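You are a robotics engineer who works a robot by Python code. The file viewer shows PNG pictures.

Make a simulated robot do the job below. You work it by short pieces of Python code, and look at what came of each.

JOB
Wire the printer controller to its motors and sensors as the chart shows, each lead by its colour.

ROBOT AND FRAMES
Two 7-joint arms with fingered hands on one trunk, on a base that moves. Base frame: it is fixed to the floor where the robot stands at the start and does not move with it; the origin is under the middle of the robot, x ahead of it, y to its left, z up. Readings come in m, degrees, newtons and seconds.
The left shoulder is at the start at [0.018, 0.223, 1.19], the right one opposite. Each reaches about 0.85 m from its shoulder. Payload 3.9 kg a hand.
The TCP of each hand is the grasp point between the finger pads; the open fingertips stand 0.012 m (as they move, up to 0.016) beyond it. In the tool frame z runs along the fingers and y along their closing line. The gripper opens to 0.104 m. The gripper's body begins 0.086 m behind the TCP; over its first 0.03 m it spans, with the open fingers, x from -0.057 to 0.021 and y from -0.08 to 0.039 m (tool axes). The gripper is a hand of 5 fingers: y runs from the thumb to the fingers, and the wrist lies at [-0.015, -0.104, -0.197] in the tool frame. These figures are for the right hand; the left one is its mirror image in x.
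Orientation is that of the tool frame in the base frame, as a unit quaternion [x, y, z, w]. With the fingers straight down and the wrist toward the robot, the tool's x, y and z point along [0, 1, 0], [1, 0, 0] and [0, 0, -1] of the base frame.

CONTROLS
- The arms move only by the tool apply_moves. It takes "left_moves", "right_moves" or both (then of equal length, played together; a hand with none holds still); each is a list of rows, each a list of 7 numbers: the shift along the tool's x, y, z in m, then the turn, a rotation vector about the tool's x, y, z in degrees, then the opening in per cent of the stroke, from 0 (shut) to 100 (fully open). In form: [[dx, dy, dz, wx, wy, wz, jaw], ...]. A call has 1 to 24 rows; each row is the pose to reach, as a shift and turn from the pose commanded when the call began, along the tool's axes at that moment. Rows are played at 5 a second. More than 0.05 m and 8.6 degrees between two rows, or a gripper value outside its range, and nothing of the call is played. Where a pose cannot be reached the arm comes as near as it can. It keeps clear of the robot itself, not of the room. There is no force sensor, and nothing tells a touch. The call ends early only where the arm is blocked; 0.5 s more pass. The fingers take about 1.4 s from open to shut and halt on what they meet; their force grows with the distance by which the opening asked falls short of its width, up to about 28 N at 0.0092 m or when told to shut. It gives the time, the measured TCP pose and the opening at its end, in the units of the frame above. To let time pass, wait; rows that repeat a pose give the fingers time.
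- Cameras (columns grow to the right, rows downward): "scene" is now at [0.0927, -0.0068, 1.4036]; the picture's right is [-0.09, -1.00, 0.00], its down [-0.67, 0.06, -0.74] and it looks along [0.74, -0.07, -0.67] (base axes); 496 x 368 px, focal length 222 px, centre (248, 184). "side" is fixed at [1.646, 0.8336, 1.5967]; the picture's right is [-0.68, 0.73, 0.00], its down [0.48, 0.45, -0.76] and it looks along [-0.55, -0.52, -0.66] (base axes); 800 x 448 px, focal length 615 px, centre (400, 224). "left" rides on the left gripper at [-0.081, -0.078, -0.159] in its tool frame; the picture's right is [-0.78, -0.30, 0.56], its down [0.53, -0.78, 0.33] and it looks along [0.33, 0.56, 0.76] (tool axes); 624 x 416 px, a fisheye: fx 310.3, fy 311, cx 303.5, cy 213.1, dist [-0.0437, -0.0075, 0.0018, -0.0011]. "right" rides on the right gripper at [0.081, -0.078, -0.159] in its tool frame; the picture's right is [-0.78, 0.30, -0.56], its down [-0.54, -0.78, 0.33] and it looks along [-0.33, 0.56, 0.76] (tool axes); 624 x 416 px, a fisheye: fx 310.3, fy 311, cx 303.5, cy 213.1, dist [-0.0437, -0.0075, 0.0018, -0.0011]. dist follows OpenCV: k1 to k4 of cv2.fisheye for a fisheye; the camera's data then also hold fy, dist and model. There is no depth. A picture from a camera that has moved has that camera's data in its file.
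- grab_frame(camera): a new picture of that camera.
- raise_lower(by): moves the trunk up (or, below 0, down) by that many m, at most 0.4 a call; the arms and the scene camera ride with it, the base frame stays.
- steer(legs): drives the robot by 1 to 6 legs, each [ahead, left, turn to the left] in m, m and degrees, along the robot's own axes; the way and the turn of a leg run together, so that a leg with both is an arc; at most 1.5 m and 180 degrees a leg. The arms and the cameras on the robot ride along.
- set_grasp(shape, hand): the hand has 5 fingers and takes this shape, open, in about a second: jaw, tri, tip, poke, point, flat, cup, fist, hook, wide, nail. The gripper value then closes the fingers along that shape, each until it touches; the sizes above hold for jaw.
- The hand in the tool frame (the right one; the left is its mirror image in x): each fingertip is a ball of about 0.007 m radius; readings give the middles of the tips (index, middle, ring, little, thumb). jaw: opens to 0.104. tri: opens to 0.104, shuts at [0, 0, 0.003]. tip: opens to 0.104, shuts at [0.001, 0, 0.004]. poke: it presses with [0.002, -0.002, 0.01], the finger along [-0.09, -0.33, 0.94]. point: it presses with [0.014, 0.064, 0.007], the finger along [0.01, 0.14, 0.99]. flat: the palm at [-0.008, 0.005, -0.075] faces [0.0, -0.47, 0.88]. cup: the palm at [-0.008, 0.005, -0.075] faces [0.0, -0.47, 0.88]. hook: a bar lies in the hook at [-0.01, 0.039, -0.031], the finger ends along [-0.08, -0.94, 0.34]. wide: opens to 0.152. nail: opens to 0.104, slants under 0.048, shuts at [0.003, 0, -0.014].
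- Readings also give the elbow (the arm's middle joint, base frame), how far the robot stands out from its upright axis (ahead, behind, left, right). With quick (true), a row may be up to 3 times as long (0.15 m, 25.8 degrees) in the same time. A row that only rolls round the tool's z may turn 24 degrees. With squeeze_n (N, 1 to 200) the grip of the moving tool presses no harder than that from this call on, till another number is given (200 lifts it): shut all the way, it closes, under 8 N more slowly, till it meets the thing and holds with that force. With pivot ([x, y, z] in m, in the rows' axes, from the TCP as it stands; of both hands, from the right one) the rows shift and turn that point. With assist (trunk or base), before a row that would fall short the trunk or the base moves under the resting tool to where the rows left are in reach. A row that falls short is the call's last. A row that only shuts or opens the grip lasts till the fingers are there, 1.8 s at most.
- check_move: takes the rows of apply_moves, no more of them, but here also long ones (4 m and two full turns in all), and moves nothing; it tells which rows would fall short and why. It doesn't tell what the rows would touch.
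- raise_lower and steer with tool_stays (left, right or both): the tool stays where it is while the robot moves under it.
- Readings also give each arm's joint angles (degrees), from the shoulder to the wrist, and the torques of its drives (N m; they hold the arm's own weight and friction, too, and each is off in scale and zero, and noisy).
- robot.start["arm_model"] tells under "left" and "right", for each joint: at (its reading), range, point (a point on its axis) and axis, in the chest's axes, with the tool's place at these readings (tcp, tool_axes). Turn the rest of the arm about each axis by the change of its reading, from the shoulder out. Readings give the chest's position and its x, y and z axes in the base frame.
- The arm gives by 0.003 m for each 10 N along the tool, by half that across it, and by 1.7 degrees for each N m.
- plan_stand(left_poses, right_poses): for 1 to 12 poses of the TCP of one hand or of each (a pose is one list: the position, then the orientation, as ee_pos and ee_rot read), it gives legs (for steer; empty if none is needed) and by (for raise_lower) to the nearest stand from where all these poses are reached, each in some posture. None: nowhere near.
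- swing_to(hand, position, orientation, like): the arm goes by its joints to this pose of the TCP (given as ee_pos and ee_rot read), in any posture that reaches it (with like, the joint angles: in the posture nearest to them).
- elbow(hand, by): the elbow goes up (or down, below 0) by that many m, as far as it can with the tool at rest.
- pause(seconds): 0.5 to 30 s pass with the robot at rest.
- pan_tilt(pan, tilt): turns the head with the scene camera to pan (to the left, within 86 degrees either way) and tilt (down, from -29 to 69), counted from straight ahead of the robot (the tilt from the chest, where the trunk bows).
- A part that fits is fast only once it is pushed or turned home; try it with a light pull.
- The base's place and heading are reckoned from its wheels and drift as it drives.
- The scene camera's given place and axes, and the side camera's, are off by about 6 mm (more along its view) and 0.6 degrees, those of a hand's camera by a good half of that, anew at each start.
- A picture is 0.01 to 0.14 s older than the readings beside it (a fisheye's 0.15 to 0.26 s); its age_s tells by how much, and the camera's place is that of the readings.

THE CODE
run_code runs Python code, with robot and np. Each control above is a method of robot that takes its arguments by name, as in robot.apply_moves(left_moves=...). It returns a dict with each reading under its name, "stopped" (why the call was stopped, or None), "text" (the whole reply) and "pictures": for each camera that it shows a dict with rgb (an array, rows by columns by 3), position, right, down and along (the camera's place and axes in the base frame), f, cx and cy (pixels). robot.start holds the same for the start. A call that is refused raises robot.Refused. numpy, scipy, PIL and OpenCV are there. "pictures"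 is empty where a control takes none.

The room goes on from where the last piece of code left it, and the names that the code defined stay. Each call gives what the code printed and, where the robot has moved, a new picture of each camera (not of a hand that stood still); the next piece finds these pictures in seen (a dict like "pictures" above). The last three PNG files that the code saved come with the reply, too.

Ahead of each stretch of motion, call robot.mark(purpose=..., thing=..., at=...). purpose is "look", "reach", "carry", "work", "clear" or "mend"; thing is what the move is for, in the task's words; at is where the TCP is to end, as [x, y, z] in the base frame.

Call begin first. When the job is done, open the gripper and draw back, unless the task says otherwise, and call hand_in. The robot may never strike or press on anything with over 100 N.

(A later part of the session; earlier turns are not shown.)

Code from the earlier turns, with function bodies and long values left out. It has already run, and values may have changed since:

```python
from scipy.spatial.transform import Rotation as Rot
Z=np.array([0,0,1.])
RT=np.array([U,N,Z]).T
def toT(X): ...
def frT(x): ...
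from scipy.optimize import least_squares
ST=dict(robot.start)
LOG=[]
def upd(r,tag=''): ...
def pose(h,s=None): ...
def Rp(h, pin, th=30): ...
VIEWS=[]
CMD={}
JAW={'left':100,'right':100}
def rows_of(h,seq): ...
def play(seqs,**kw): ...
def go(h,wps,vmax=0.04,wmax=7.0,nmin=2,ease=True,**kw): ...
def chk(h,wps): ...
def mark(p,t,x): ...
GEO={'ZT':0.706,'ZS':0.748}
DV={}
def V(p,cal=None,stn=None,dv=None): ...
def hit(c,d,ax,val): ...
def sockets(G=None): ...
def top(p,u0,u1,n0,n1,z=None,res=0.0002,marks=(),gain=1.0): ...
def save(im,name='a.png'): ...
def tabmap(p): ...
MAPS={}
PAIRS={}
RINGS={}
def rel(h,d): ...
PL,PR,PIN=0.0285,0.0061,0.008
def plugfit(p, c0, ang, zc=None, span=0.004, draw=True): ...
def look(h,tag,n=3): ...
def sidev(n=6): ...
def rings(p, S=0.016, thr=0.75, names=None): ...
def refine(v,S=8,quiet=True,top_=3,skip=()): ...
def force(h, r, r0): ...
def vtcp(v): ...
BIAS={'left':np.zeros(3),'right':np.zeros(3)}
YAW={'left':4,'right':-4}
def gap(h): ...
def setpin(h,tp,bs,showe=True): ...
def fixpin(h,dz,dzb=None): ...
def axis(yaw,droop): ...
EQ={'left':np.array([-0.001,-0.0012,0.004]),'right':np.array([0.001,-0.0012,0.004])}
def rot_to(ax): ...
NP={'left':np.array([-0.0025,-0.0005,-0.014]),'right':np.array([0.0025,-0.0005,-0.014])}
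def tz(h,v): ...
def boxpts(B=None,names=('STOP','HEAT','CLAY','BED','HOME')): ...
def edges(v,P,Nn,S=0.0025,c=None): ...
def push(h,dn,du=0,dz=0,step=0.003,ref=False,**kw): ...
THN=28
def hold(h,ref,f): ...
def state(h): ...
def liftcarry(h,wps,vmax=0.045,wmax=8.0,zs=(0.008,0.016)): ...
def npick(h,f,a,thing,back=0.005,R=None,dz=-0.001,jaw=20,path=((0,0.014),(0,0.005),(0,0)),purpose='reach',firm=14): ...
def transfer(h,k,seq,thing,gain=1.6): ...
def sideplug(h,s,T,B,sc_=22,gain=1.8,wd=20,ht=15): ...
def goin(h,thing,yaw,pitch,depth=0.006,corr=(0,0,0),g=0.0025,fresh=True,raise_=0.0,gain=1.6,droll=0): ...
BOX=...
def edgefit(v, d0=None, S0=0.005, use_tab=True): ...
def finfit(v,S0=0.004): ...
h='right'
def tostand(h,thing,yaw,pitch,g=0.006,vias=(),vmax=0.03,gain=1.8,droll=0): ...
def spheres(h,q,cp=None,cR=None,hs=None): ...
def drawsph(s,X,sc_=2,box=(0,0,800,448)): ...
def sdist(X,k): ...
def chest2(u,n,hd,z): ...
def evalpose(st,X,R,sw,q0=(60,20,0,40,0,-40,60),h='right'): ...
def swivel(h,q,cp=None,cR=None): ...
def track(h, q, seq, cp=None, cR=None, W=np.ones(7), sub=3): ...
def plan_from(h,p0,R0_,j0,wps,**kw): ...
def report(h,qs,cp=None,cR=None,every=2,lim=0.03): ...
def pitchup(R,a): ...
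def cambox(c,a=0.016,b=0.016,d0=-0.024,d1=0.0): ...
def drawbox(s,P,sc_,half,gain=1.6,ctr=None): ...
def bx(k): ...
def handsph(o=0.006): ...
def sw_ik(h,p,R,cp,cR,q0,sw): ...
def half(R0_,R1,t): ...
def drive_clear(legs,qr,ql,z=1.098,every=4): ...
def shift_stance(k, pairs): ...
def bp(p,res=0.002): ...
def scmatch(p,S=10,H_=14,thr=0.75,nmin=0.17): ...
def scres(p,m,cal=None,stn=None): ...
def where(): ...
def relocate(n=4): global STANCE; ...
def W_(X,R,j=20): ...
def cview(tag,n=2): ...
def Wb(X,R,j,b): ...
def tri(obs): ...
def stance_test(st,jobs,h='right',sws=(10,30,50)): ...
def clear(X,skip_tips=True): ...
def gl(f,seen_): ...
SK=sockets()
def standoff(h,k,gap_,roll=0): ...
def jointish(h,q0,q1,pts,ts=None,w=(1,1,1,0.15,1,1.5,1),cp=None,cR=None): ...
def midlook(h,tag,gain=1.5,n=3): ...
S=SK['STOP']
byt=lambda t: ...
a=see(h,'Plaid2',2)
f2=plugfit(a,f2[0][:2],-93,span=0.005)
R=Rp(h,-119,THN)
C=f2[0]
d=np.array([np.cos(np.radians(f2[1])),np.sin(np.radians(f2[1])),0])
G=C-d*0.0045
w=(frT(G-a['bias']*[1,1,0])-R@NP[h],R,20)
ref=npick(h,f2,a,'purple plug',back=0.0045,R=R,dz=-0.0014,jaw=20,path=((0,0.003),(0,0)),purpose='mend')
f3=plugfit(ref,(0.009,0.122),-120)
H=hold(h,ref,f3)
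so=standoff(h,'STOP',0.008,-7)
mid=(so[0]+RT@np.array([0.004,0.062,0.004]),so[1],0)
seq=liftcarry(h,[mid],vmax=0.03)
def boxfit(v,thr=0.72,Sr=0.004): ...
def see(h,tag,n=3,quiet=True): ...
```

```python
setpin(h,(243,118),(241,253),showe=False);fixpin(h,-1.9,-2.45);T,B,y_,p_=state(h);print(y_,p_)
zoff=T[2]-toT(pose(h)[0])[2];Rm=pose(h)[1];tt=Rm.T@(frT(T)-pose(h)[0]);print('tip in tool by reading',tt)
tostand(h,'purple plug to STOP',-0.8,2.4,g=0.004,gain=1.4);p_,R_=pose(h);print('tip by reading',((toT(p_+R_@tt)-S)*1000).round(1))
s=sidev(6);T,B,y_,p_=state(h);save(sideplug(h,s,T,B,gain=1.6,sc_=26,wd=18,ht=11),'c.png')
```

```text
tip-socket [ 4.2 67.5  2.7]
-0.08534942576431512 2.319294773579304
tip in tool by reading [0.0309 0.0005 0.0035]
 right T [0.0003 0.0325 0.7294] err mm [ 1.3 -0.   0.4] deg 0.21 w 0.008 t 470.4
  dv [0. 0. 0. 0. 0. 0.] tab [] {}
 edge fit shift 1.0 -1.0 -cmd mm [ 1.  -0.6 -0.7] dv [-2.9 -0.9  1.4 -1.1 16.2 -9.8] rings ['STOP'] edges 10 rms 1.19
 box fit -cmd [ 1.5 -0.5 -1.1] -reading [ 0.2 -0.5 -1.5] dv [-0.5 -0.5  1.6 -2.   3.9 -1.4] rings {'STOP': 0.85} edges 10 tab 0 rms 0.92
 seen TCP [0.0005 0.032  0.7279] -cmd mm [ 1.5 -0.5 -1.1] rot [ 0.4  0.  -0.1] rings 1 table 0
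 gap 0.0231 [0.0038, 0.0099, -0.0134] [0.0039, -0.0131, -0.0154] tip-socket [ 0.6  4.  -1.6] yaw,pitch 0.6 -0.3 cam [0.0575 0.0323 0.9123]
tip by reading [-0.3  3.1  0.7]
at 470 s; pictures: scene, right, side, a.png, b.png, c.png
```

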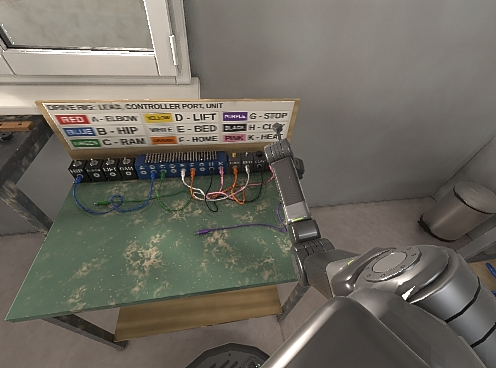

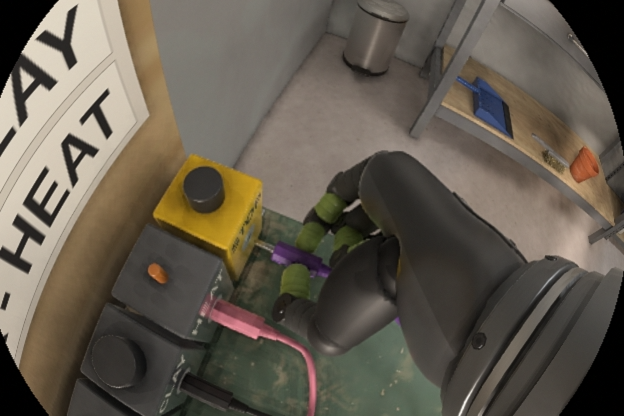

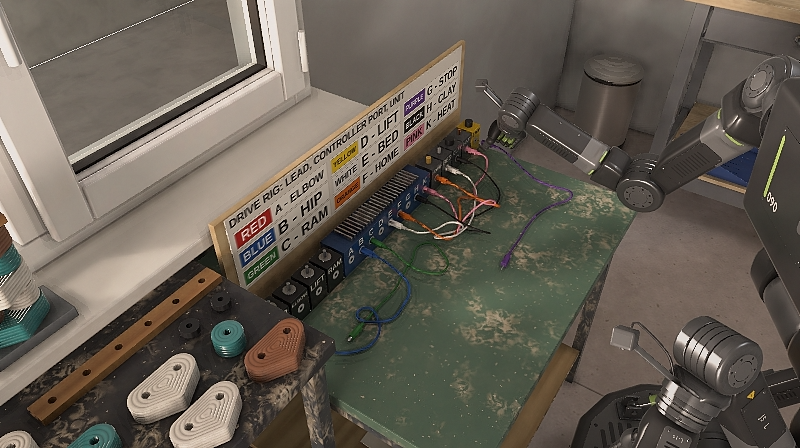

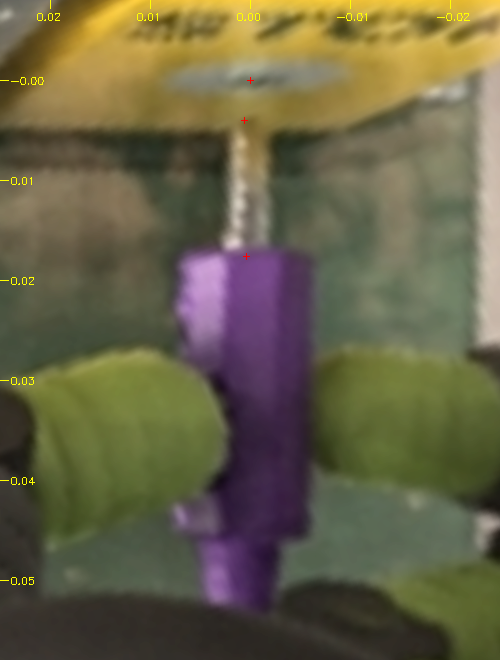

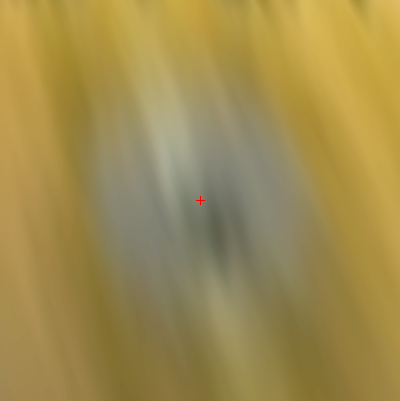

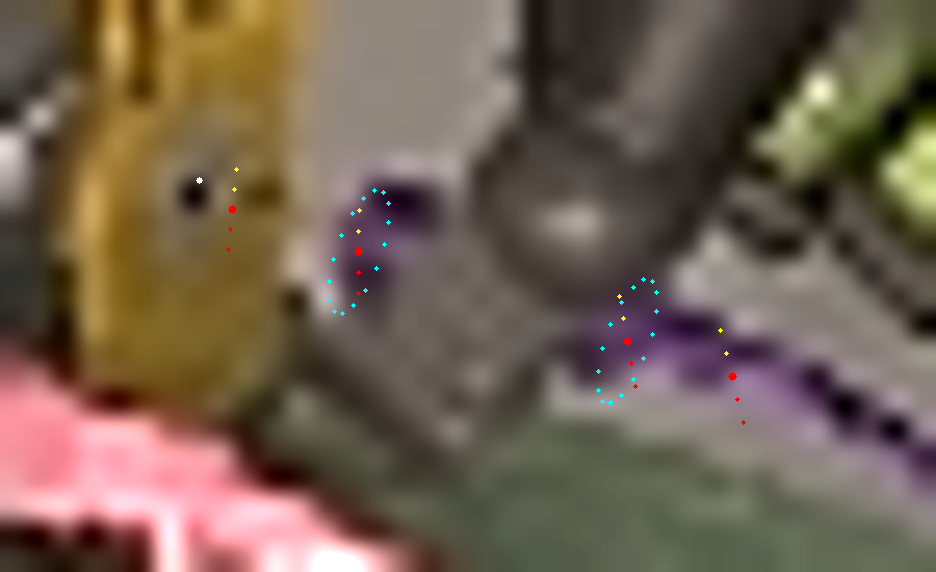

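```python
goin(h,'purple plug part way into STOP',0,0,depth=0.004,corr=(0.0002,-0.0005,0.0019),g=0.0015,fresh=False,gain=1.4)
```

```text
tip-socket [0.8 3.5 0.3]
 right T [-0.0011  0.0246  0.7287] err mm [ 0.7 -0.4  0. ] deg 0.21 w 0.008 t 471.7
 force [-0.2 -3.  -0.3] gap 0.0226
 edge fit shift -0.5 -0.5 -cmd mm [0.7 0.3 0.2] dv [-2.8  1.2 -0.3  6.2 13.7 -5.3] rings [] edges 10 rms 0.72
 box fit -cmd [0.6 0.3 0.2] -reading [-0.1  0.7  0.2] dv [-0.  0. -0. -0. -0. -0.] rings {} edges 10 tab 0 rms 1.07
 seen TCP [-0.0011  0.0253  0.7289] -cmd mm [0.6 0.3 0.2] rot [0.  0.1 0. ] rings 0 table 0
 tip-socket [-1.  -2.6 -0.4]
at 472 s; pictures: scene, right, side, a.png
```

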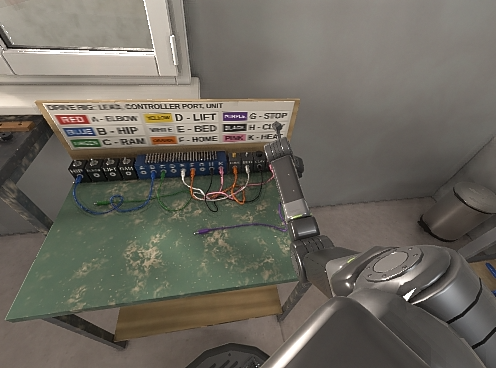

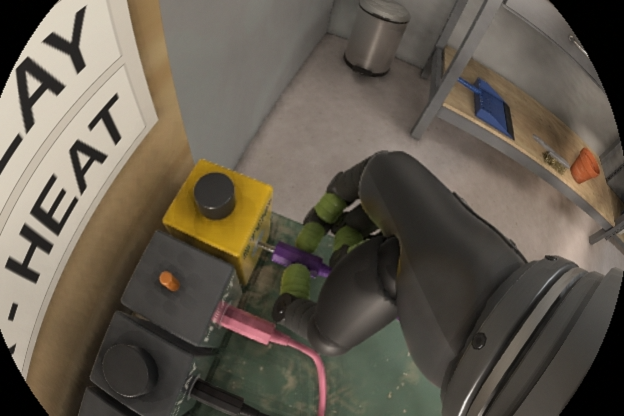

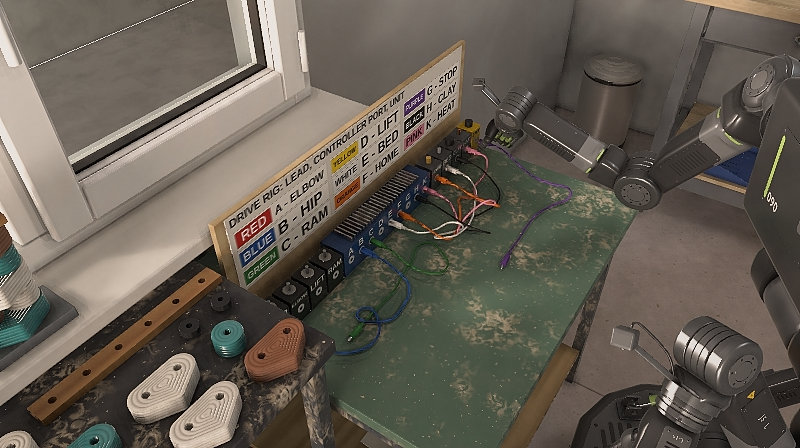

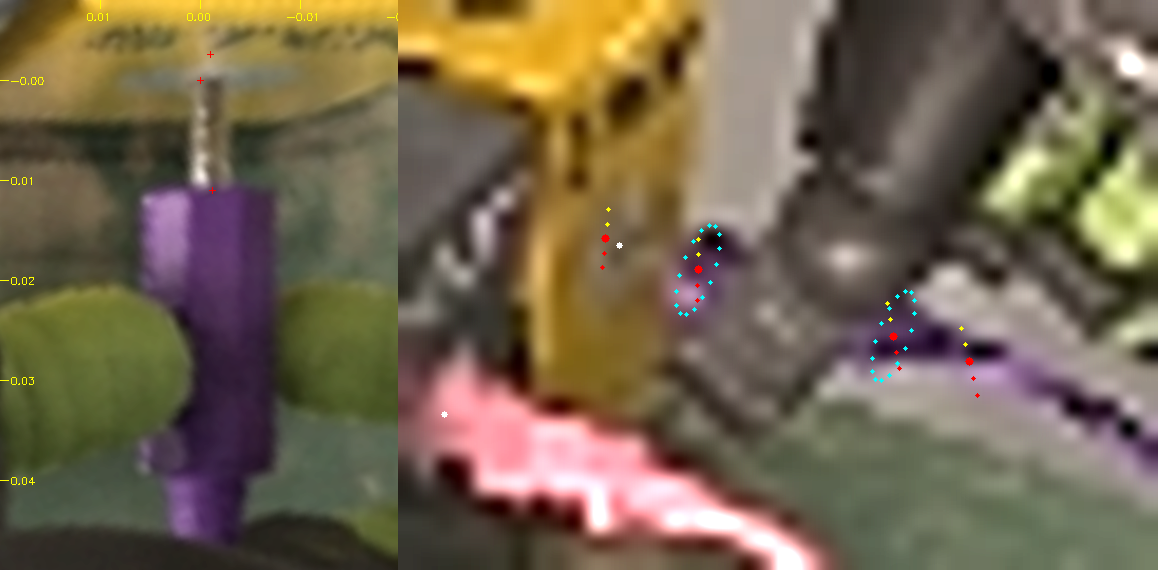

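```python
i1=push(h,0.0058,step=0.003);save(i1)
```

```text
right T [-0.0012  0.0202  0.7297] err mm [0.6 1.  1. ] deg 0.21 w 0.0084 t 472.7
 force [ 0.4 -4.6  0. ] gap 0.0222 [0.0038, 0.0099, -0.0134] [0.0025, -0.0122, -0.0153]
 edge fit shift 0.0 0.5 -cmd mm [ 0.5  0.6 -0.2] dv [-2.   1.1 -0.   9.8  9.1 -2.7] rings [] edges 10 rms 0.66
 box fit -cmd [ 1.2  1.  -0.2] -reading [ 0.6  0.1 -1.2] dv [-0. -0. -0.  0. -0.  0.] rings {} edges 10 tab 0 rms 0.7
 seen TCP [-0.0006  0.0202  0.7285] -cmd mm [ 1.2  1.  -0.2] rot [ 0.1  0.1 -0.1] rings 0 table 0
at 473 s; pictures: scene, right, side, a.png
```

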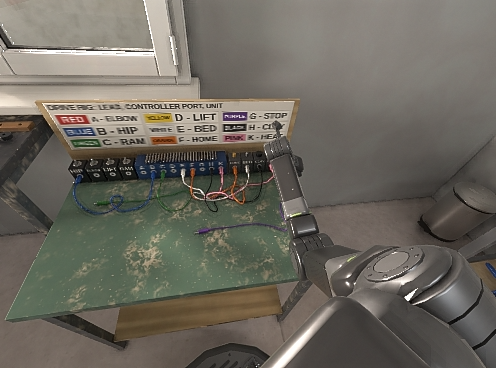

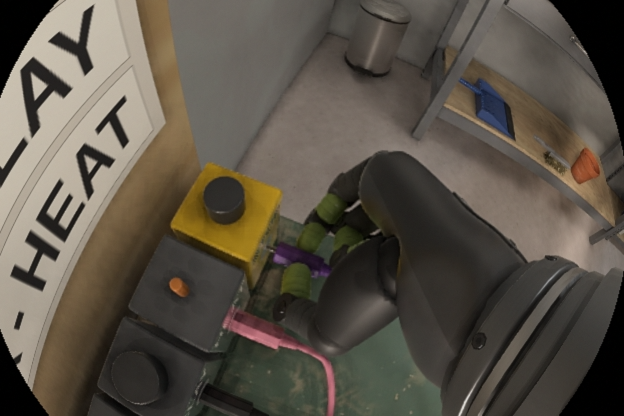

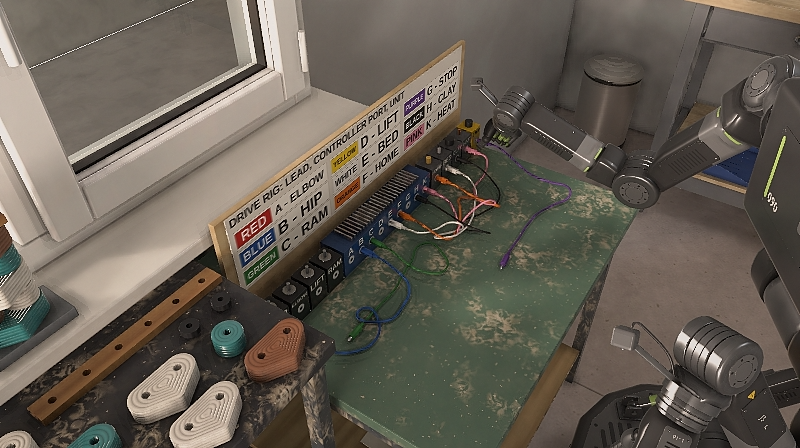

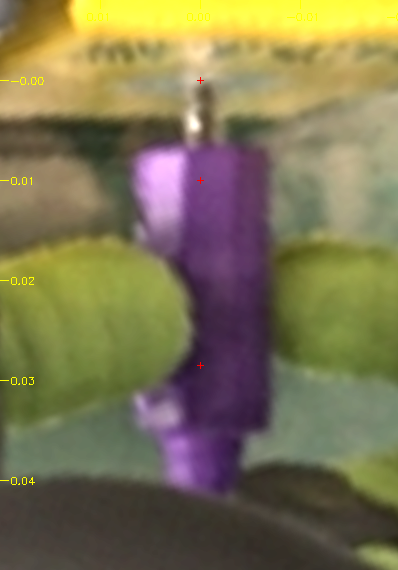

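```python
tv=[x for x in VIEWS if x['cam'] in('left','right') and x['st'].get(x['cam']+'_shape')=='tip']
for x in tv:
    hh=x['cam'];p_,R_=vtcp(x);ft=np.array(x['st'][hh+'_fingertips']);print(x['id'],x['tag'],hh,p_.round(3),'lean',round(np.degrees(np.arccos(-R_[2,2]))),x['st'][hh+'_gripper_width'],(ft[[0,4]]*1000).round(0).tolist(),x['st']['time_s'])
print(YAW)
```

```text
Traceback (most recent call last):
  File "code255", line 1, in <module>
    tv=[x for x in VIEWS if x['cam'] in('left','right') and x['st'].get(x['cam']+'_shape')=='tip']
                                                            ~^^^^^^
KeyError: 'st'
at 473 s; pictures: none, as the robot has not moved
```

```python
tv=[x for x in VIEWS if x['cam'] in('left','right') and x.get('st',{}).get(x['cam']+'_shape')=='tip']
for x in tv:
    hh=x['cam'];p_,R_=vtcp(x);ft=np.array(x['st'][hh+'_fingertips']);print(x['id'],x['tag'],hh,p_.round(3),'lean',round(np.degrees(np.arccos(-R_[2,2]))),x['st'][hh+'_gripper_width'],(ft[[0,4]]*1000).round(0).tolist(),x['st']['time_s'])
print(YAW)
```

```text
8 b1near left [0.25  0.07  0.739] lean 40 0.0227 [[-1.0, 19.0, 5.0], [0.0, -21.0, 3.0]] 20.2
9 b1down left [0.25  0.068 0.713] lean 40 0.0233 [[-0.0, 19.0, 4.0], [-1.0, -20.0, 3.0]] 21.6
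10 b1shut left [0.25  0.067 0.712] lean 40 0.0029 [[-1.0, 11.0, 5.0], [-0.0, -14.0, 3.0]] 22.6
11 Bstand left [0.474 0.068 0.746] lean 40 0.0001 [[-4.0, -12.0, -2.0], [6.0, 6.0, -2.0]] 26.5
12 b2near left [0.252 0.111 0.72 ] lean 40 0.0253 [[0.0, 20.0, 4.0], [-0.0, -20.0, 3.0]] 30.5
13 b2down left [0.253 0.109 0.712] lean 40 0.0256 [[-1.0, 19.0, 4.0], [-1.0, -20.0, 4.0]] 31.4
14 b2shut left [0.253 0.109 0.713] lean 40 0.0091 [[-1.0, 10.0, 5.0], [-1.0, -15.0, 3.0]] 32.3
15 b2lift left [0.252 0.11  0.736] lean 40 0.003 [[-1.0, 9.0, 5.0], [-0.0, -14.0, 3.0]] 33.7
16 Bstand2 left [0.476 0.052 0.746] lean 40 0.003 [[-1.0, 9.0, 5.0], [-2.0, -14.0, 3.0]] 37.4
17 Bstand2b left [0.474 0.053 0.746] lean 40 0.003 [[-1.0, 9.0, 5.0], [-2.0, -14.0, 3.0]] 37.4
18 Bnear left [0.481 0.033 0.747] lean 40 0.003 [[-1.0, 9.0, 5.0], [-2.0, -14.0, 3.0]] 38.5
19 Bin1 left [0.48  0.022 0.748] lean 40 0.0025 [[-1.0, 8.0, 5.0], [0.0, -14.0, 3.0]] 39.8
20 Bin2 left [0.48  0.016 0.749] lean 40 0.0007 [[-2.0, 3.0, 4.0], [-2.0, -9.0, 1.0]] 40.9
21 Bout left [0.48  0.055 0.77 ] lean 40 0.0225 [[0.0, 20.0, 4.0], [-0.0, -19.0, 3.0]] 42.4
22 Bregrip left [0.478 0.026 0.739] lean 40 0.0057 [[-2.0, 10.0, 5.0], [-0.0, -13.0, 4.0]] 45.7
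23 Bpush left [0.478 0.024 0.739] lean 39 0.0055 [[-2.0, 9.0, 5.0], [2.0, -12.0, 2.0]] 46.6
24 Bpush2 left [0.479 0.021 0.742] lean 39 0.0045 [[-1.0, 10.0, 5.0], [2.0, -11.0, 2.0]] 47.7
25 Bpush3 left [0.479 0.018 0.742] lean 39 0.0045 [[-1.0, 9.0, 5.0], [1.0, -11.0, 2.0]] 48.4
26 Bpush4 left [0.479 0.017 0.742] lean 39 0.0047 [[-1.0, 9.0, 5.0], [2.0, -11.0, 2.0]] 49.0
27 Bpull left [0.478 0.019 0.742] lean 40 0.0044 [[-1.0, 9.0, 5.0], [0.0, -12.0, 2.0]] 49.9
28 b1hover left [0.25  0.074 0.738] lean 40 0.0279 [[0.0, 21.0, 3.0], [0.0, -22.0, 4.0]] 54.7
29 shut left [0.248 0.064 0.712] lean 40 0.0112 [[-1.0, 12.0, 5.0], [-1.0, -16.0, 3.0]] 56.8
30 HIPstand left [0.712 0.04  0.748] lean 40 0.0002 [[-2.0, 3.0, 3.0], [0.0, -7.0, 2.0]] 62.8
31 hover left [0.275 0.095 0.738] lean 40 0.028 [[-0.0, 20.0, 4.0], [0.0, -21.0, 3.0]] 67.4
32 shut left [0.277 0.091 0.711] lean 40 0.0147 [[-2.0, 12.0, 3.0], [-1.0, -11.0, 2.0]] 69.9
33 lift left [0.277 0.09  0.74 ] lean 40 0.0131 [[-0.0, 11.0, 3.0], [-0.0, -10.0, 1.0]] 71.1
34 HIPstand left [0.713 0.04  0.747] lean 40 0.0001 [[-2.0, 5.0, 4.0], [-1.0, -4.0, 4.0]] 76.4
35 hover left [0.116 0.08  0.737] lean 40 0.027 [[0.0, 20.0, 5.0], [0.0, -20.0, 3.0]] 82.5
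36 shut left [0.122 0.074 0.711] lean 40 0.0141 [[-1.0, 9.0, 2.0], [-1.0, -12.0, 2.0]] 84.9
37 lift left [0.121 0.073 0.738] lean 40 0.0128 [[-1.0, 10.0, 3.0], [-1.0, -12.0, 2.0]] 86.1
38 Kstand left [0.24  0.045 0.747] lean 40 0.0128 [[-1.0, 10.0, 3.0], [-1.0, -12.0, 2.0]] 88.8
39 near left [0.24  0.036 0.745] lean 40 0.0128 [[-1.0, 10.0, 3.0], [-1.0, -12.0, 2.0]] 89.8
40 in left [0.24  0.026 0.745] lean 40 0.0121 [[-1.0, 10.0, 3.0], [-1.0, -12.0, 2.0]] 91.1
41 push left [0.239 0.017 0.748] lean 40 0.007 [[-2.0, 7.0, 2.0], [-2.0, -6.0, 1.0]] 92.3
42 open left [0.239 0.029 0.744] lean 40 0.0231 [[-0.0, 19.0, 4.0], [-0.0, -20.0, 3.0]] 93.5
43 push left [0.239 0.022 0.741] lean 40 0.0116 [[-1.0, 9.0, 2.0], [1.0, -9.0, 1.0]] 96.9
44 open left [0.239 0.042 0.752] lean 40 0.0244 [[0.0, 18.0, 4.0], [1.0, -19.0, 2.0]] 98.3
45 regrip left [0.243 0.032 0.728] lean 54 0.0091 [[-8.0, 9.0, 5.0], [-2.0, -12.0, 2.0]] 101.2
46 level left [0.241 0.029 0.741] lean 31 0.0076 [[-1.0, 8.0, 4.0], [-1.0, -13.0, 3.0]] 103.2
47 push left [0.242 0.025 0.741] lean 31 0.0063 [[-1.0, 8.0, 4.0], [-0.0, -12.0, 2.0]] 104.2
48 push left [0.242 0.023 0.742] lean 31 0.0063 [[-1.0, 8.0, 4.0], [0.0, -12.0, 2.0]] 104.9
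49 push left [0.242 0.019 0.741] lean 31 0.0062 [[-1.0, 10.0, 4.0], [0.0, -12.0, 2.0]] 105.5
50 push left [0.241 0.015 0.743] lean 31 0.0066 [[-1.0, 10.0, 4.0], [4.0, -11.0, 2.0]] 106.3
51 pull left [0.241 0.017 0.742] lean 31 0.0068 [[-1.0, 10.0, 4.0], [0.0, -11.0, 2.0]] 107.1
52 hover left [0.098 0.115 0.738] lean 40 0.0276 [[0.0, 20.0, 4.0], [-0.0, -21.0, 3.0]] 111.4
53 shut left [0.103 0.112 0.712] lean 40 0.0142 [[-0.0, 11.0, 3.0], [-2.0, -12.0, 2.0]] 113.7
54 lift left [0.101 0.111 0.738] lean 40 0.0103 [[-2.0, 11.0, 4.0], [-0.0, -12.0, 3.0]] 115.0
55 HEATstand left [0.047 0.044 0.747] lean 40 0.009 [[-2.0, 8.0, 4.0], [-1.0, -9.0, 2.0]] 117.5
56 hover left [0.061 0.056 0.738] lean 40 0.0282 [[-0.0, 21.0, 5.0], [-0.0, -21.0, 4.0]] 120.1
57 shut left [0.069 0.053 0.712] lean 40 0.0067 [[-1.0, 11.0, 5.0], [-1.0, -13.0, 4.0]] 122.4
58 shut2 left [0.069 0.052 0.712] lean 40 0.0059 [[-1.0, 9.0, 5.0], [-1.0, -11.0, 3.0]] 123.1
59 lift left [0.07  0.051 0.737] lean 40 0.0042 [[-1.0, 10.0, 5.0], [-1.0, -12.0, 4.0]] 124.4
60 HEATstand left [0.047 0.043 0.746] lean 40 0.0055 [[-1.0, 10.0, 5.0], [-2.0, -12.0, 3.0]] 126.8
61 now left [0.045 0.042 0.747] lean 40 0.0055 [[-1.0, 10.0, 5.0], [-2.0, -12.0, 3.0]] 126.8
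{'left': 4, 'right': -4}
at 473 s; pictures: none, as the robot has not moved
```

```python
S_=SK['K'];mk=[S_+[du,dn,0] for du in(-0.0278,0.0278) for dn in(0,0.014,0.028)]
save(np.hstack([top(VIEWS[i],S_[0]-0.05,S_[0]+0.05,-0.008,0.07,z=S_[2],res=0.0002,gain=1.6,marks=mk) for i in(44,46,51)]),'a.png')
save(np.hstack([VIEWS[46]['rgb'],VIEWS[51]['rgb']]),'b.png')
print(V(VIEWS[51])['position'],VIEWS[51]['st']['left_fingertips'])
print([ (l[1]['time_s'],list(l[1].get('pictures',{}).keys())) for l in LOG if 95<l[1].get('time_s',0)<108])
```

```text
[0.1647 0.0293 0.9141] [[-0.0007, 0.0096, 0.004], [0.008, -0.0025, -0.0589], [0.0251, -0.0032, -0.0663], [0.0373, -0.006, -0.0703], [0.0003, -0.0106, 0.0024]]
[(95.3, []), (95.9, []), (96.9, []), (98.3, []), (99.6, []), (101.2, []), (103.2, []), (104.2, []), (104.9, []), (105.5, []), (106.3, []), (107.1, [])]
at 473 s; pictures: a.png, b.png
```

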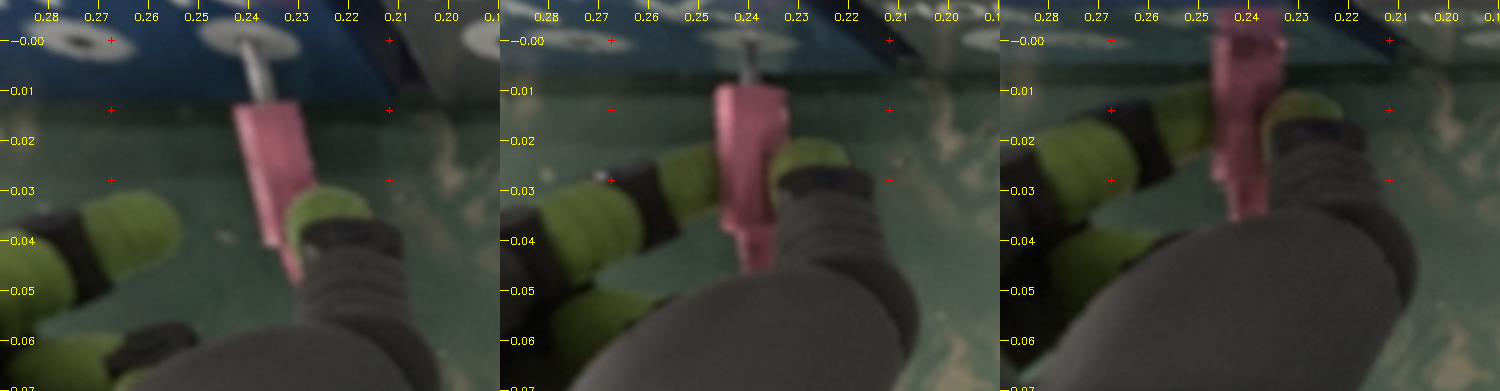

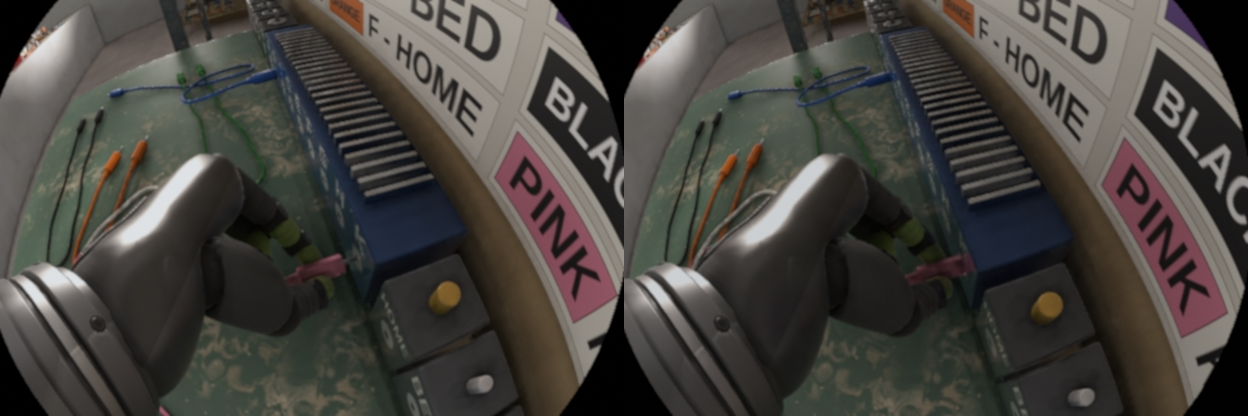

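```python
RTIP=Rp(h,-90,34)
def ewp(X,R,jaw,b=None): return (frT(np.array(X)-(BIAS[h] if b is None else b))-R@EQ[h],R,jaw)
R=CMD[h][1];mark('clear','purple plug hanging in STOP',rel(h,[0,0.03,0.05]))
play({h:[(rel(h,[0,0.001,0]),R,17)]});go(h,[(rel(h,[-0.002,0.006,0.022]),R,19),(rel(h,[-0.002,0.035,0.055]),half(R,RTIP,0.7),24)],vmax=0.035)
r=upd(robot.set_grasp(shape='tip',hand='right'),'shape');JAW[h]=100;print(r['stopped'],r['right_gripper_width'],r['time_s'])
w=ewp(S+[0.0,0.04,0.024],RTIP,26);mark('reach','purple plug, slim grip for port G',ewp(S+[0,0.026,0],RTIP,26)[0])
play({h:[((w[0]+CMD[h][0]*2)/3,half(CMD[h][1],RTIP,.5),50),((2*w[0]+CMD[h][0])/3+Z*0.004,RTIP,26),(w[0]+Z*0.003,RTIP,26),w]})
v=see(h,'tiphover',3);s=sidev(6);H['v']=v
B=S+[0,0.0065,0];T=S+[0,-0.0077,0]
save(np.hstack([top(v,S[0]-0.025,S[0]+0.025,-0.008,0.06,z=S[2],res=0.0001,gain=1.4,marks=[S,B,B+[0,PL,0]])[:660],sideplug(h,s,T,B)]),'a.png')
```

```text
right T [-0.0013  0.0198  0.7301] err mm [ 0.4 -0.4  1.4] deg 0.21 w 0.0177 t 474.5
 right T [-0.0019  0.0557  0.7844] err mm [1.8 0.5 0.7] deg 0.16 w 0.0248 t 475.9
None 0.0918 476.8
 right T [-0.0006  0.043   0.7674] err mm [1.3 1.2 1.5] deg 0.39 w 0.0363 t 478.2
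 box fit -cmd [1.3 0.4 0.3] -reading [-0.  -0.8 -1.3] dv [ 0.2  0.2 -0.4  0.3  1.2 -2.5] rings {'STOP': 0.82} edges 13 tab 0 rms 0.91
 seen TCP [-0.0006  0.0421  0.7661] -cmd mm [1.3 0.4 0.3] rot [ 0.3 -0.   0.3] rings 1 table 0
at 478 s; pictures: scene, right, side, a.png
```

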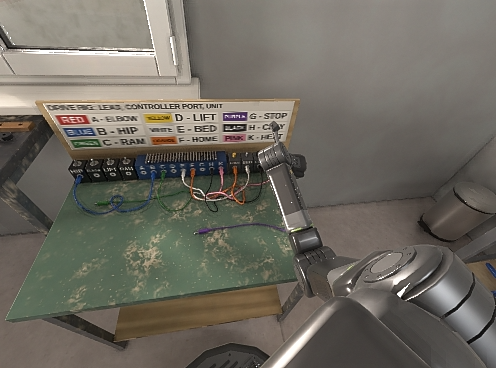

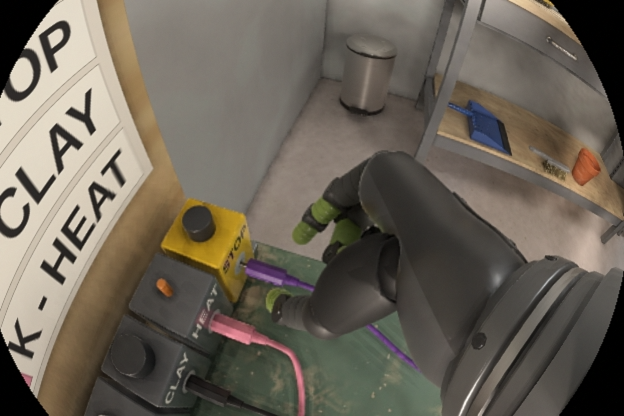

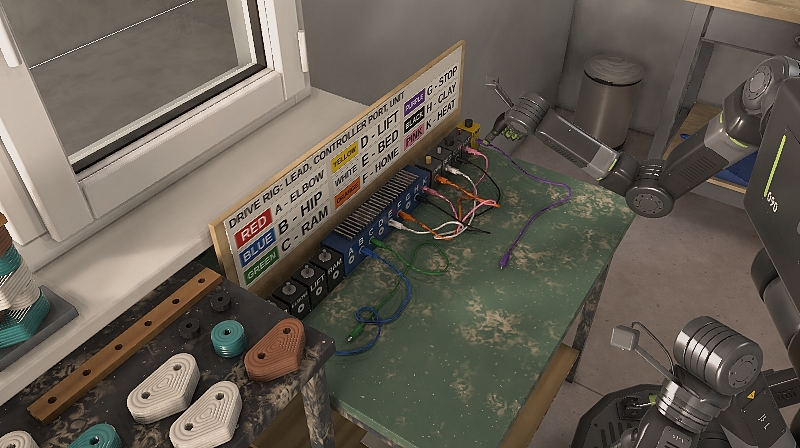

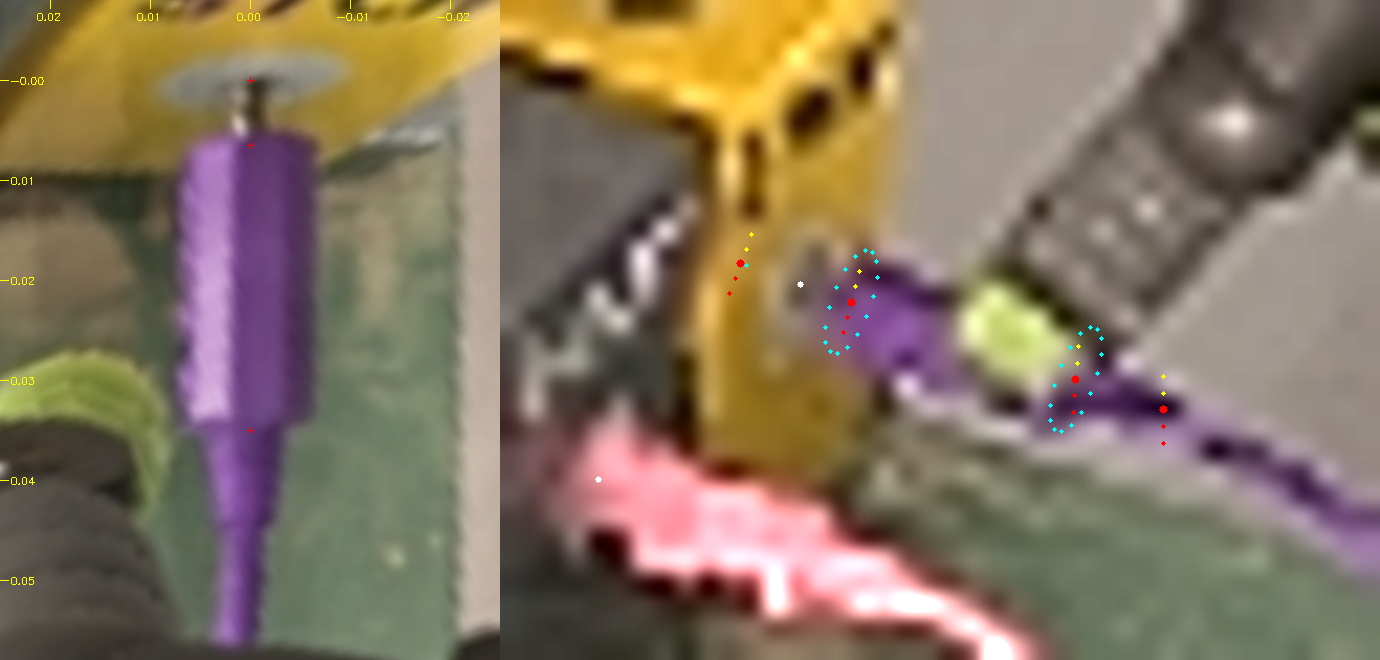

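```python
Xg=S+[0.0002,0.0258,-0.001];b=np.array([0.0011,0.0004,0.0]);w=ewp(Xg,RTIP,24,b);r0=dict(ST)
play({h:[(w[0]+RT@np.array([0,0.008,0.014]),RTIP,24),(w[0]+RT@np.array([0,0.002,0.004]),RTIP,24),w]})
p_,R_=pose(h);ft=np.array(ST['right_fingertips']);print('tips by reading',[((toT(p_+R_@ft[i])-Xg)*1000).round(1) for i in(0,4)],force(h,ST,r0))
v=see(h,'tipdown',2);p_,R_=vtcp(v);print('tips by vision',[((p_+R_@ft[i]-Xg)*1000).round(1) for i in(0,4)]);H['v']=v;s=sidev(4)
save(np.hstack([top(v,S[0]-0.03,S[0]+0.03,-0.008,0.06,z=S[2],res=0.0001,gain=1.4,marks=[S,B,B+[0,PL,0]])[:660],sideplug(h,s,T,B)]),'a.png')
```

```text
right T [-0.0014  0.0302  0.7412] err mm [0.7 1.7 0.6] deg 0.39 w 0.0247 t 479.4
tips by reading [array([-21. ,   1.9,   0.1]), array([19.9,  2.7,  0.7])] [0.2 0.7 0.9]
 edge fit shift -0.5 0.5 -cmd mm [1.6 0.7 2.1] dv [ -5.4  -0.5  -1.8  -0.5  30.1 -20.4] rings ['STOP'] edges 9 rms 1.78
 box fit -cmd [2.  1.  0.7] -reading [ 1.3 -0.7  0.1] dv [ 0.6  0.3 -0.8 -2.6  2.1 -3.9] rings {'STOP': 0.84} edges 11 tab 0 rms 0.79
 seen TCP [-0.0001  0.0295  0.7413] -cmd mm [2.  1.  0.7] rot [ 0.4 -0.   0.5] rings 1 table 0
tips by vision [array([-19.7,   1.1,   0.1]), array([21.2,  2.1,  0.8])]
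at 479 s; pictures: scene, right, side, a.png
```

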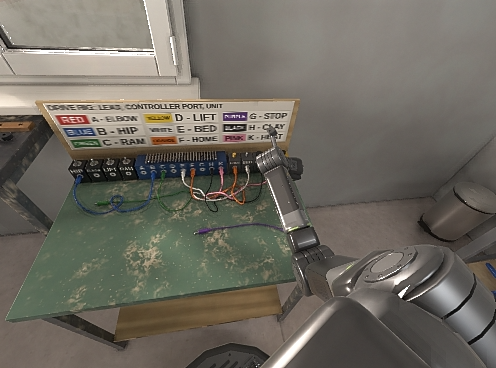

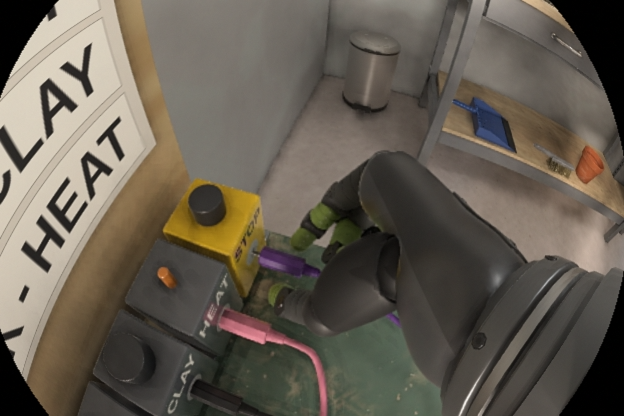

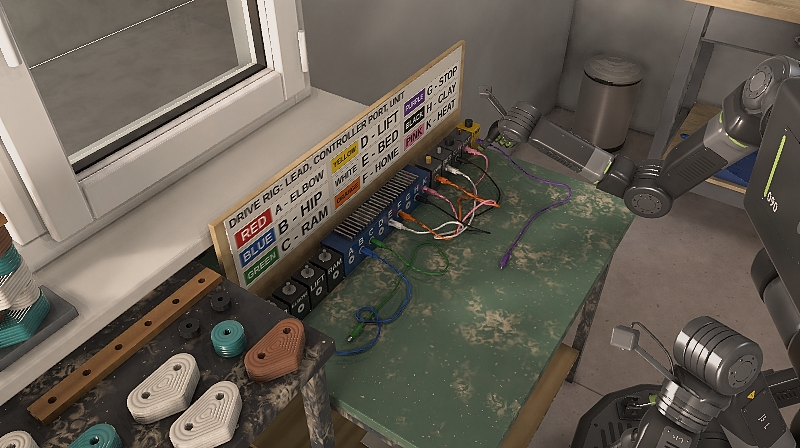

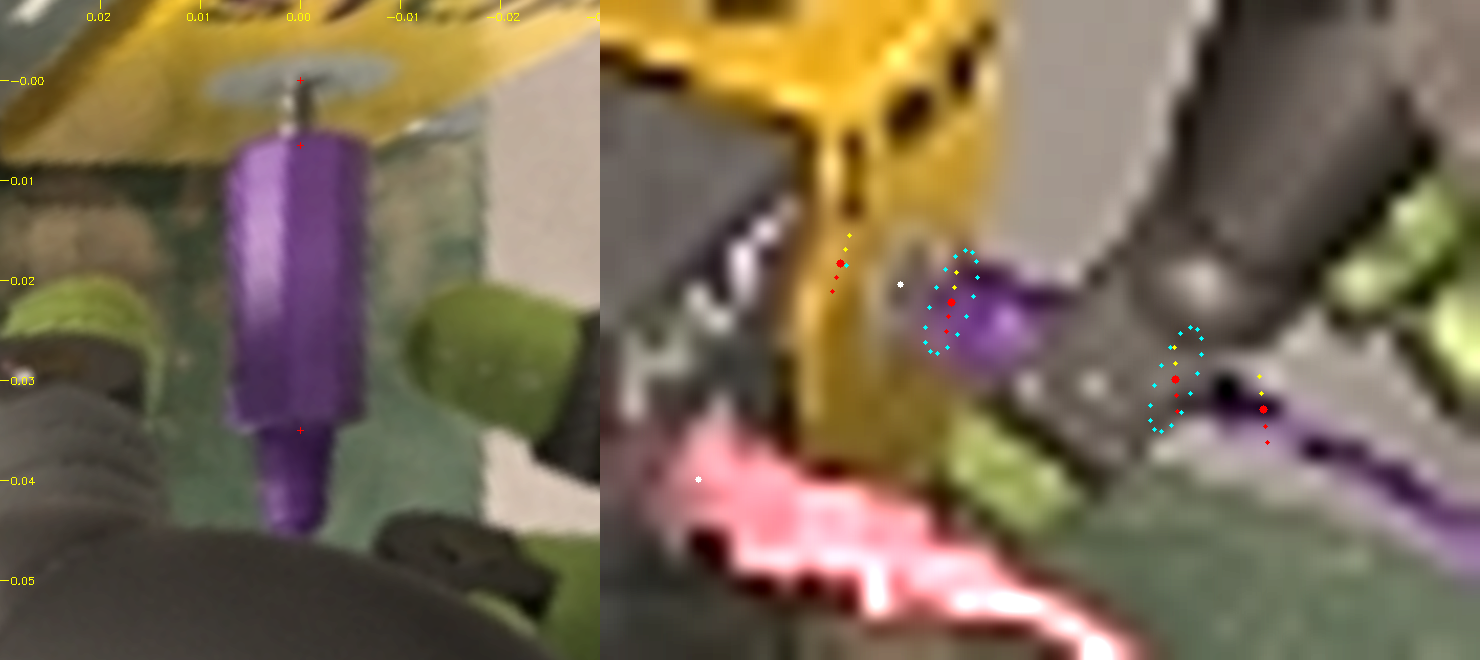

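```python
p=rel(h,[-0.0006,-0.0014,-0.0008]);R=CMD[h][1]
r=play({h:[(p,R,17),(p,R,0)]},squeeze_n=15);print(gap(h),force(h,r,r0),r['right_fingertips'][0],r['right_fingertips'][4]);H['r0']=r0
ref=see(h,'tipref',4);H['v']=ref;p_,R_=vtcp(ref);ft=np.array(ST['right_fingertips']);print('tips by vision',[((p_+R_@ft[i]-S)*1000).round(1) for i in(0,4)]);s=sidev(6)
save(np.hstack([top(ref,S[0]-0.025,S[0]+0.025,-0.008,0.06,z=S[2],res=0.0001,gain=1.4,marks=[S,B,B+[0,PL,0]])[:660],sideplug(h,s,T,B)]),'a.png')
```

```text
right T [-0.0023  0.0281  0.7383] err mm [ 0.4  1.  -1.5] deg 0.44 w 0.0072 t 481.3
0.0207 [0.6 0.3 1.6] [0.0007, 0.0096, 0.0046] [0.0001, -0.011, 0.0026]
 edge fit shift -1.0 -1.0 -cmd mm [1.1 0.  1.2] dv [  0.5   0.9  -0.6   5.8  -5.1 -11.8] rings [] edges 10 rms 1.17
 box fit -cmd [1.8 0.4 0.1] -reading [ 1.4 -0.7  1.5] dv [ 0.3  0.4  0.2 -3.9 -2.7 -3.7] rings {'STOP': 0.78} edges 10 tab 0 rms 0.74
 seen TCP [-0.0009  0.0274  0.7398] -cmd mm [1.8 0.4 0.1] rot [ 0.3 -0.2  0.5] rings 1 table 0
tips by vision [array([-10.5,  24.2,  -2.4]), array([10.1, 26. , -1. ])]
at 481 s; pictures: scene, right, side, a.png
```

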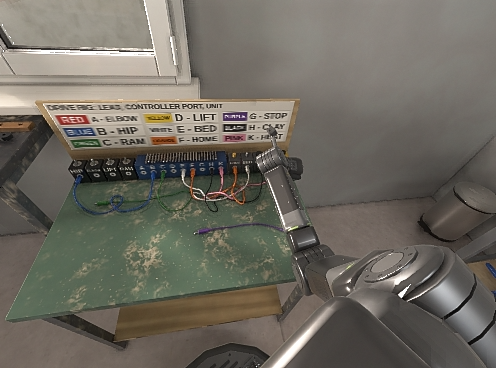

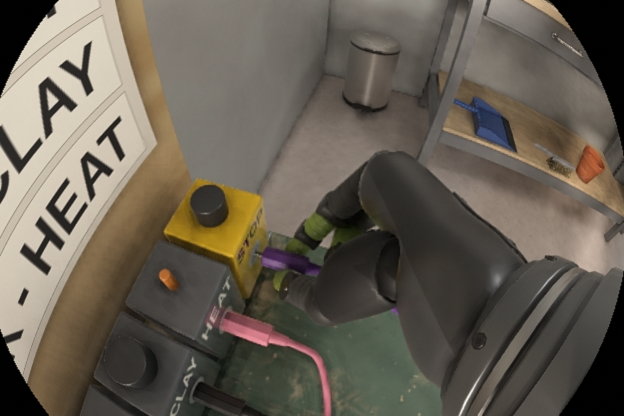

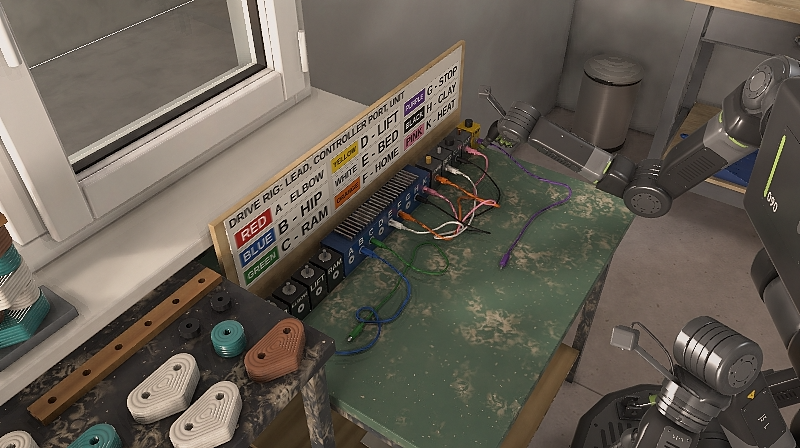

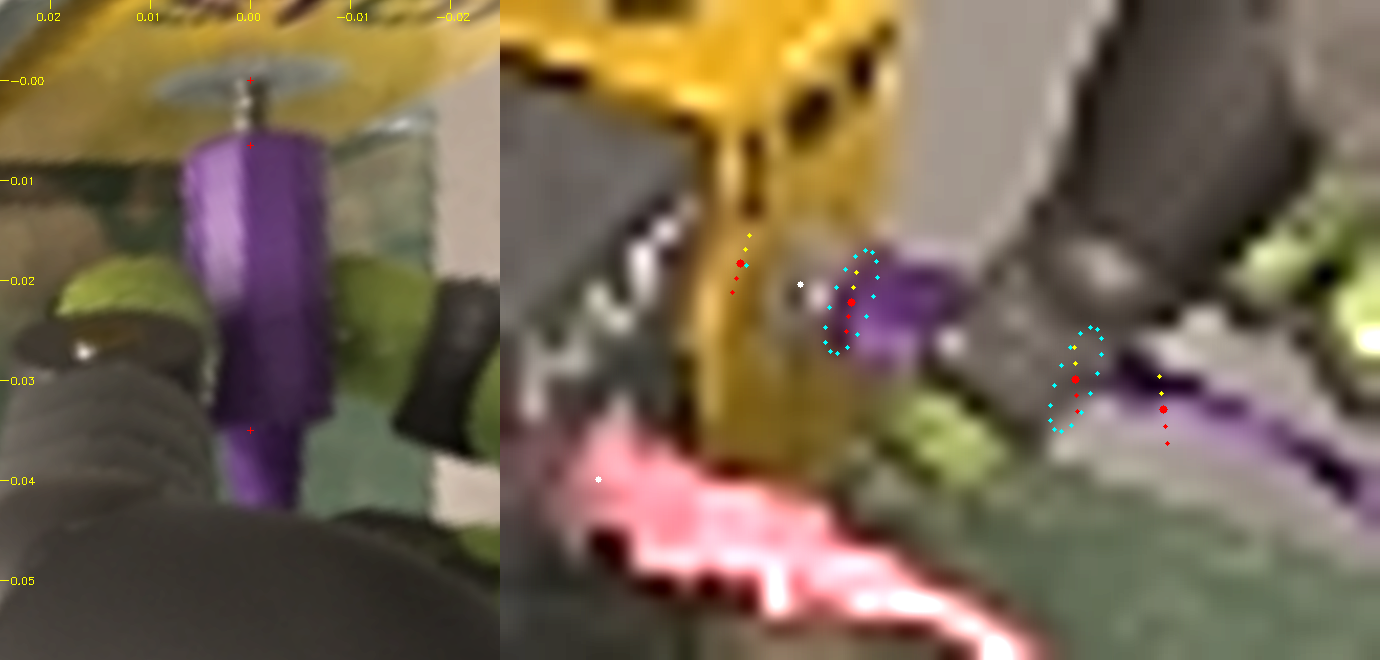

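```python
c=V(ref);ax=axis(1.0,-5.0);B0=S+[0,0.0062,0.0008];T0=B0+ax*0.0142
H['ref']=ref;H['tipc']=(T0-c['position'])@c['R'];H['basec']=(B0-c['position'])@c['R'];H['v']=ref;H['k']='G';SG=SK['G']
p_,R_=vtcp(ref);Q=rot_to(ax).T;Re=RT@Q@RT.T@CMD[h][1];pe=frT(SG+[0,0.010,0]+Q@(p_-T0)-BIAS[h]);print('lean',np.degrees(np.arccos(-Re[2,2])))
R=CMD[h][1];s0=[(rel(h,[0,0.004,0.0]),R,0),(rel(h,[0,0.010,0.0004]),R,0),(rel(h,[0,0.017,0.001]),R,0)]
sq=s0+plan_from(h,*s0[-1],[(frT((0.02,0.07,0.785)),R,0),(frT((0.15,0.08,0.835)),half(R,Re,.5),0),(frT((0.29,0.075,0.795)),Re,0),(pe+RT@np.array([0,0.012,0.008]),Re,0),(pe,Re,0)],vmax=0.036)
qs=track(h,ST['right_joint angles'],sq,sub=1);report(h,qs,every=4);r=robot.check_move(right_moves=rows_of(h,sq));assert 'every row' in r['text'],r['text']
transfer(h,'G',sq,'purple plug to port G',gain=1.7)
```

```text
lean 39.00002183237554
  0 [-0.    0.03  0.74] [24, 18, 17, 89, -31, -86, 106] sw 12 el [0.05 0.44 0.81] {'boxes': (0.029, 'idx')}
  4 [0.01 0.06 0.77] [22, 16, 16, 100, -31, -94, 102] sw 12 el [0.05 0.45 0.8 ] {}
  8 [0.13 0.08 0.83] [31, 9, 3, 104, -44, -107, 104] sw 7 el [0.12 0.43 0.81] {}
  12 [0.26 0.08 0.81] [39, -3, -8, 86, -53, -106, 120] sw 2 el [0.2  0.43 0.83] {}
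  16 [0.31 0.04 0.74] [44, -6, -8, 61, -52, -95, 135] sw 0 el [0.23 0.42 0.85] {}
 right T [0.3076 0.0453 0.7373] err mm [ 1.4  1.3 -0.2] deg 0.36 w 0.0078 t 485.3
 fin fit -cmd mm [1.5 1.9 0.7] dv [ 1.1  0.3 -0.6 -2.1 -0.2 -3.3] rings ['G', 'D'] fins 31 rms 0.23
 seen TCP [0.3077 0.046  0.7382] -cmd mm [1.5 1.9 0.7] rot [ 0.1 -0.2  0.5] rings 2 table 101
 gap 0.0203 [0.0025, 0.0102, 0.0043] [0.0014, -0.0099, 0.0015] if rigid: tip-socket [ 0.8 10.6  1.1] yaw,pitch -0.0 0.2 cam [0.3867 0.0846 0.91  ]
at 487 s; pictures: scene, right, side, a.png, b.png
```

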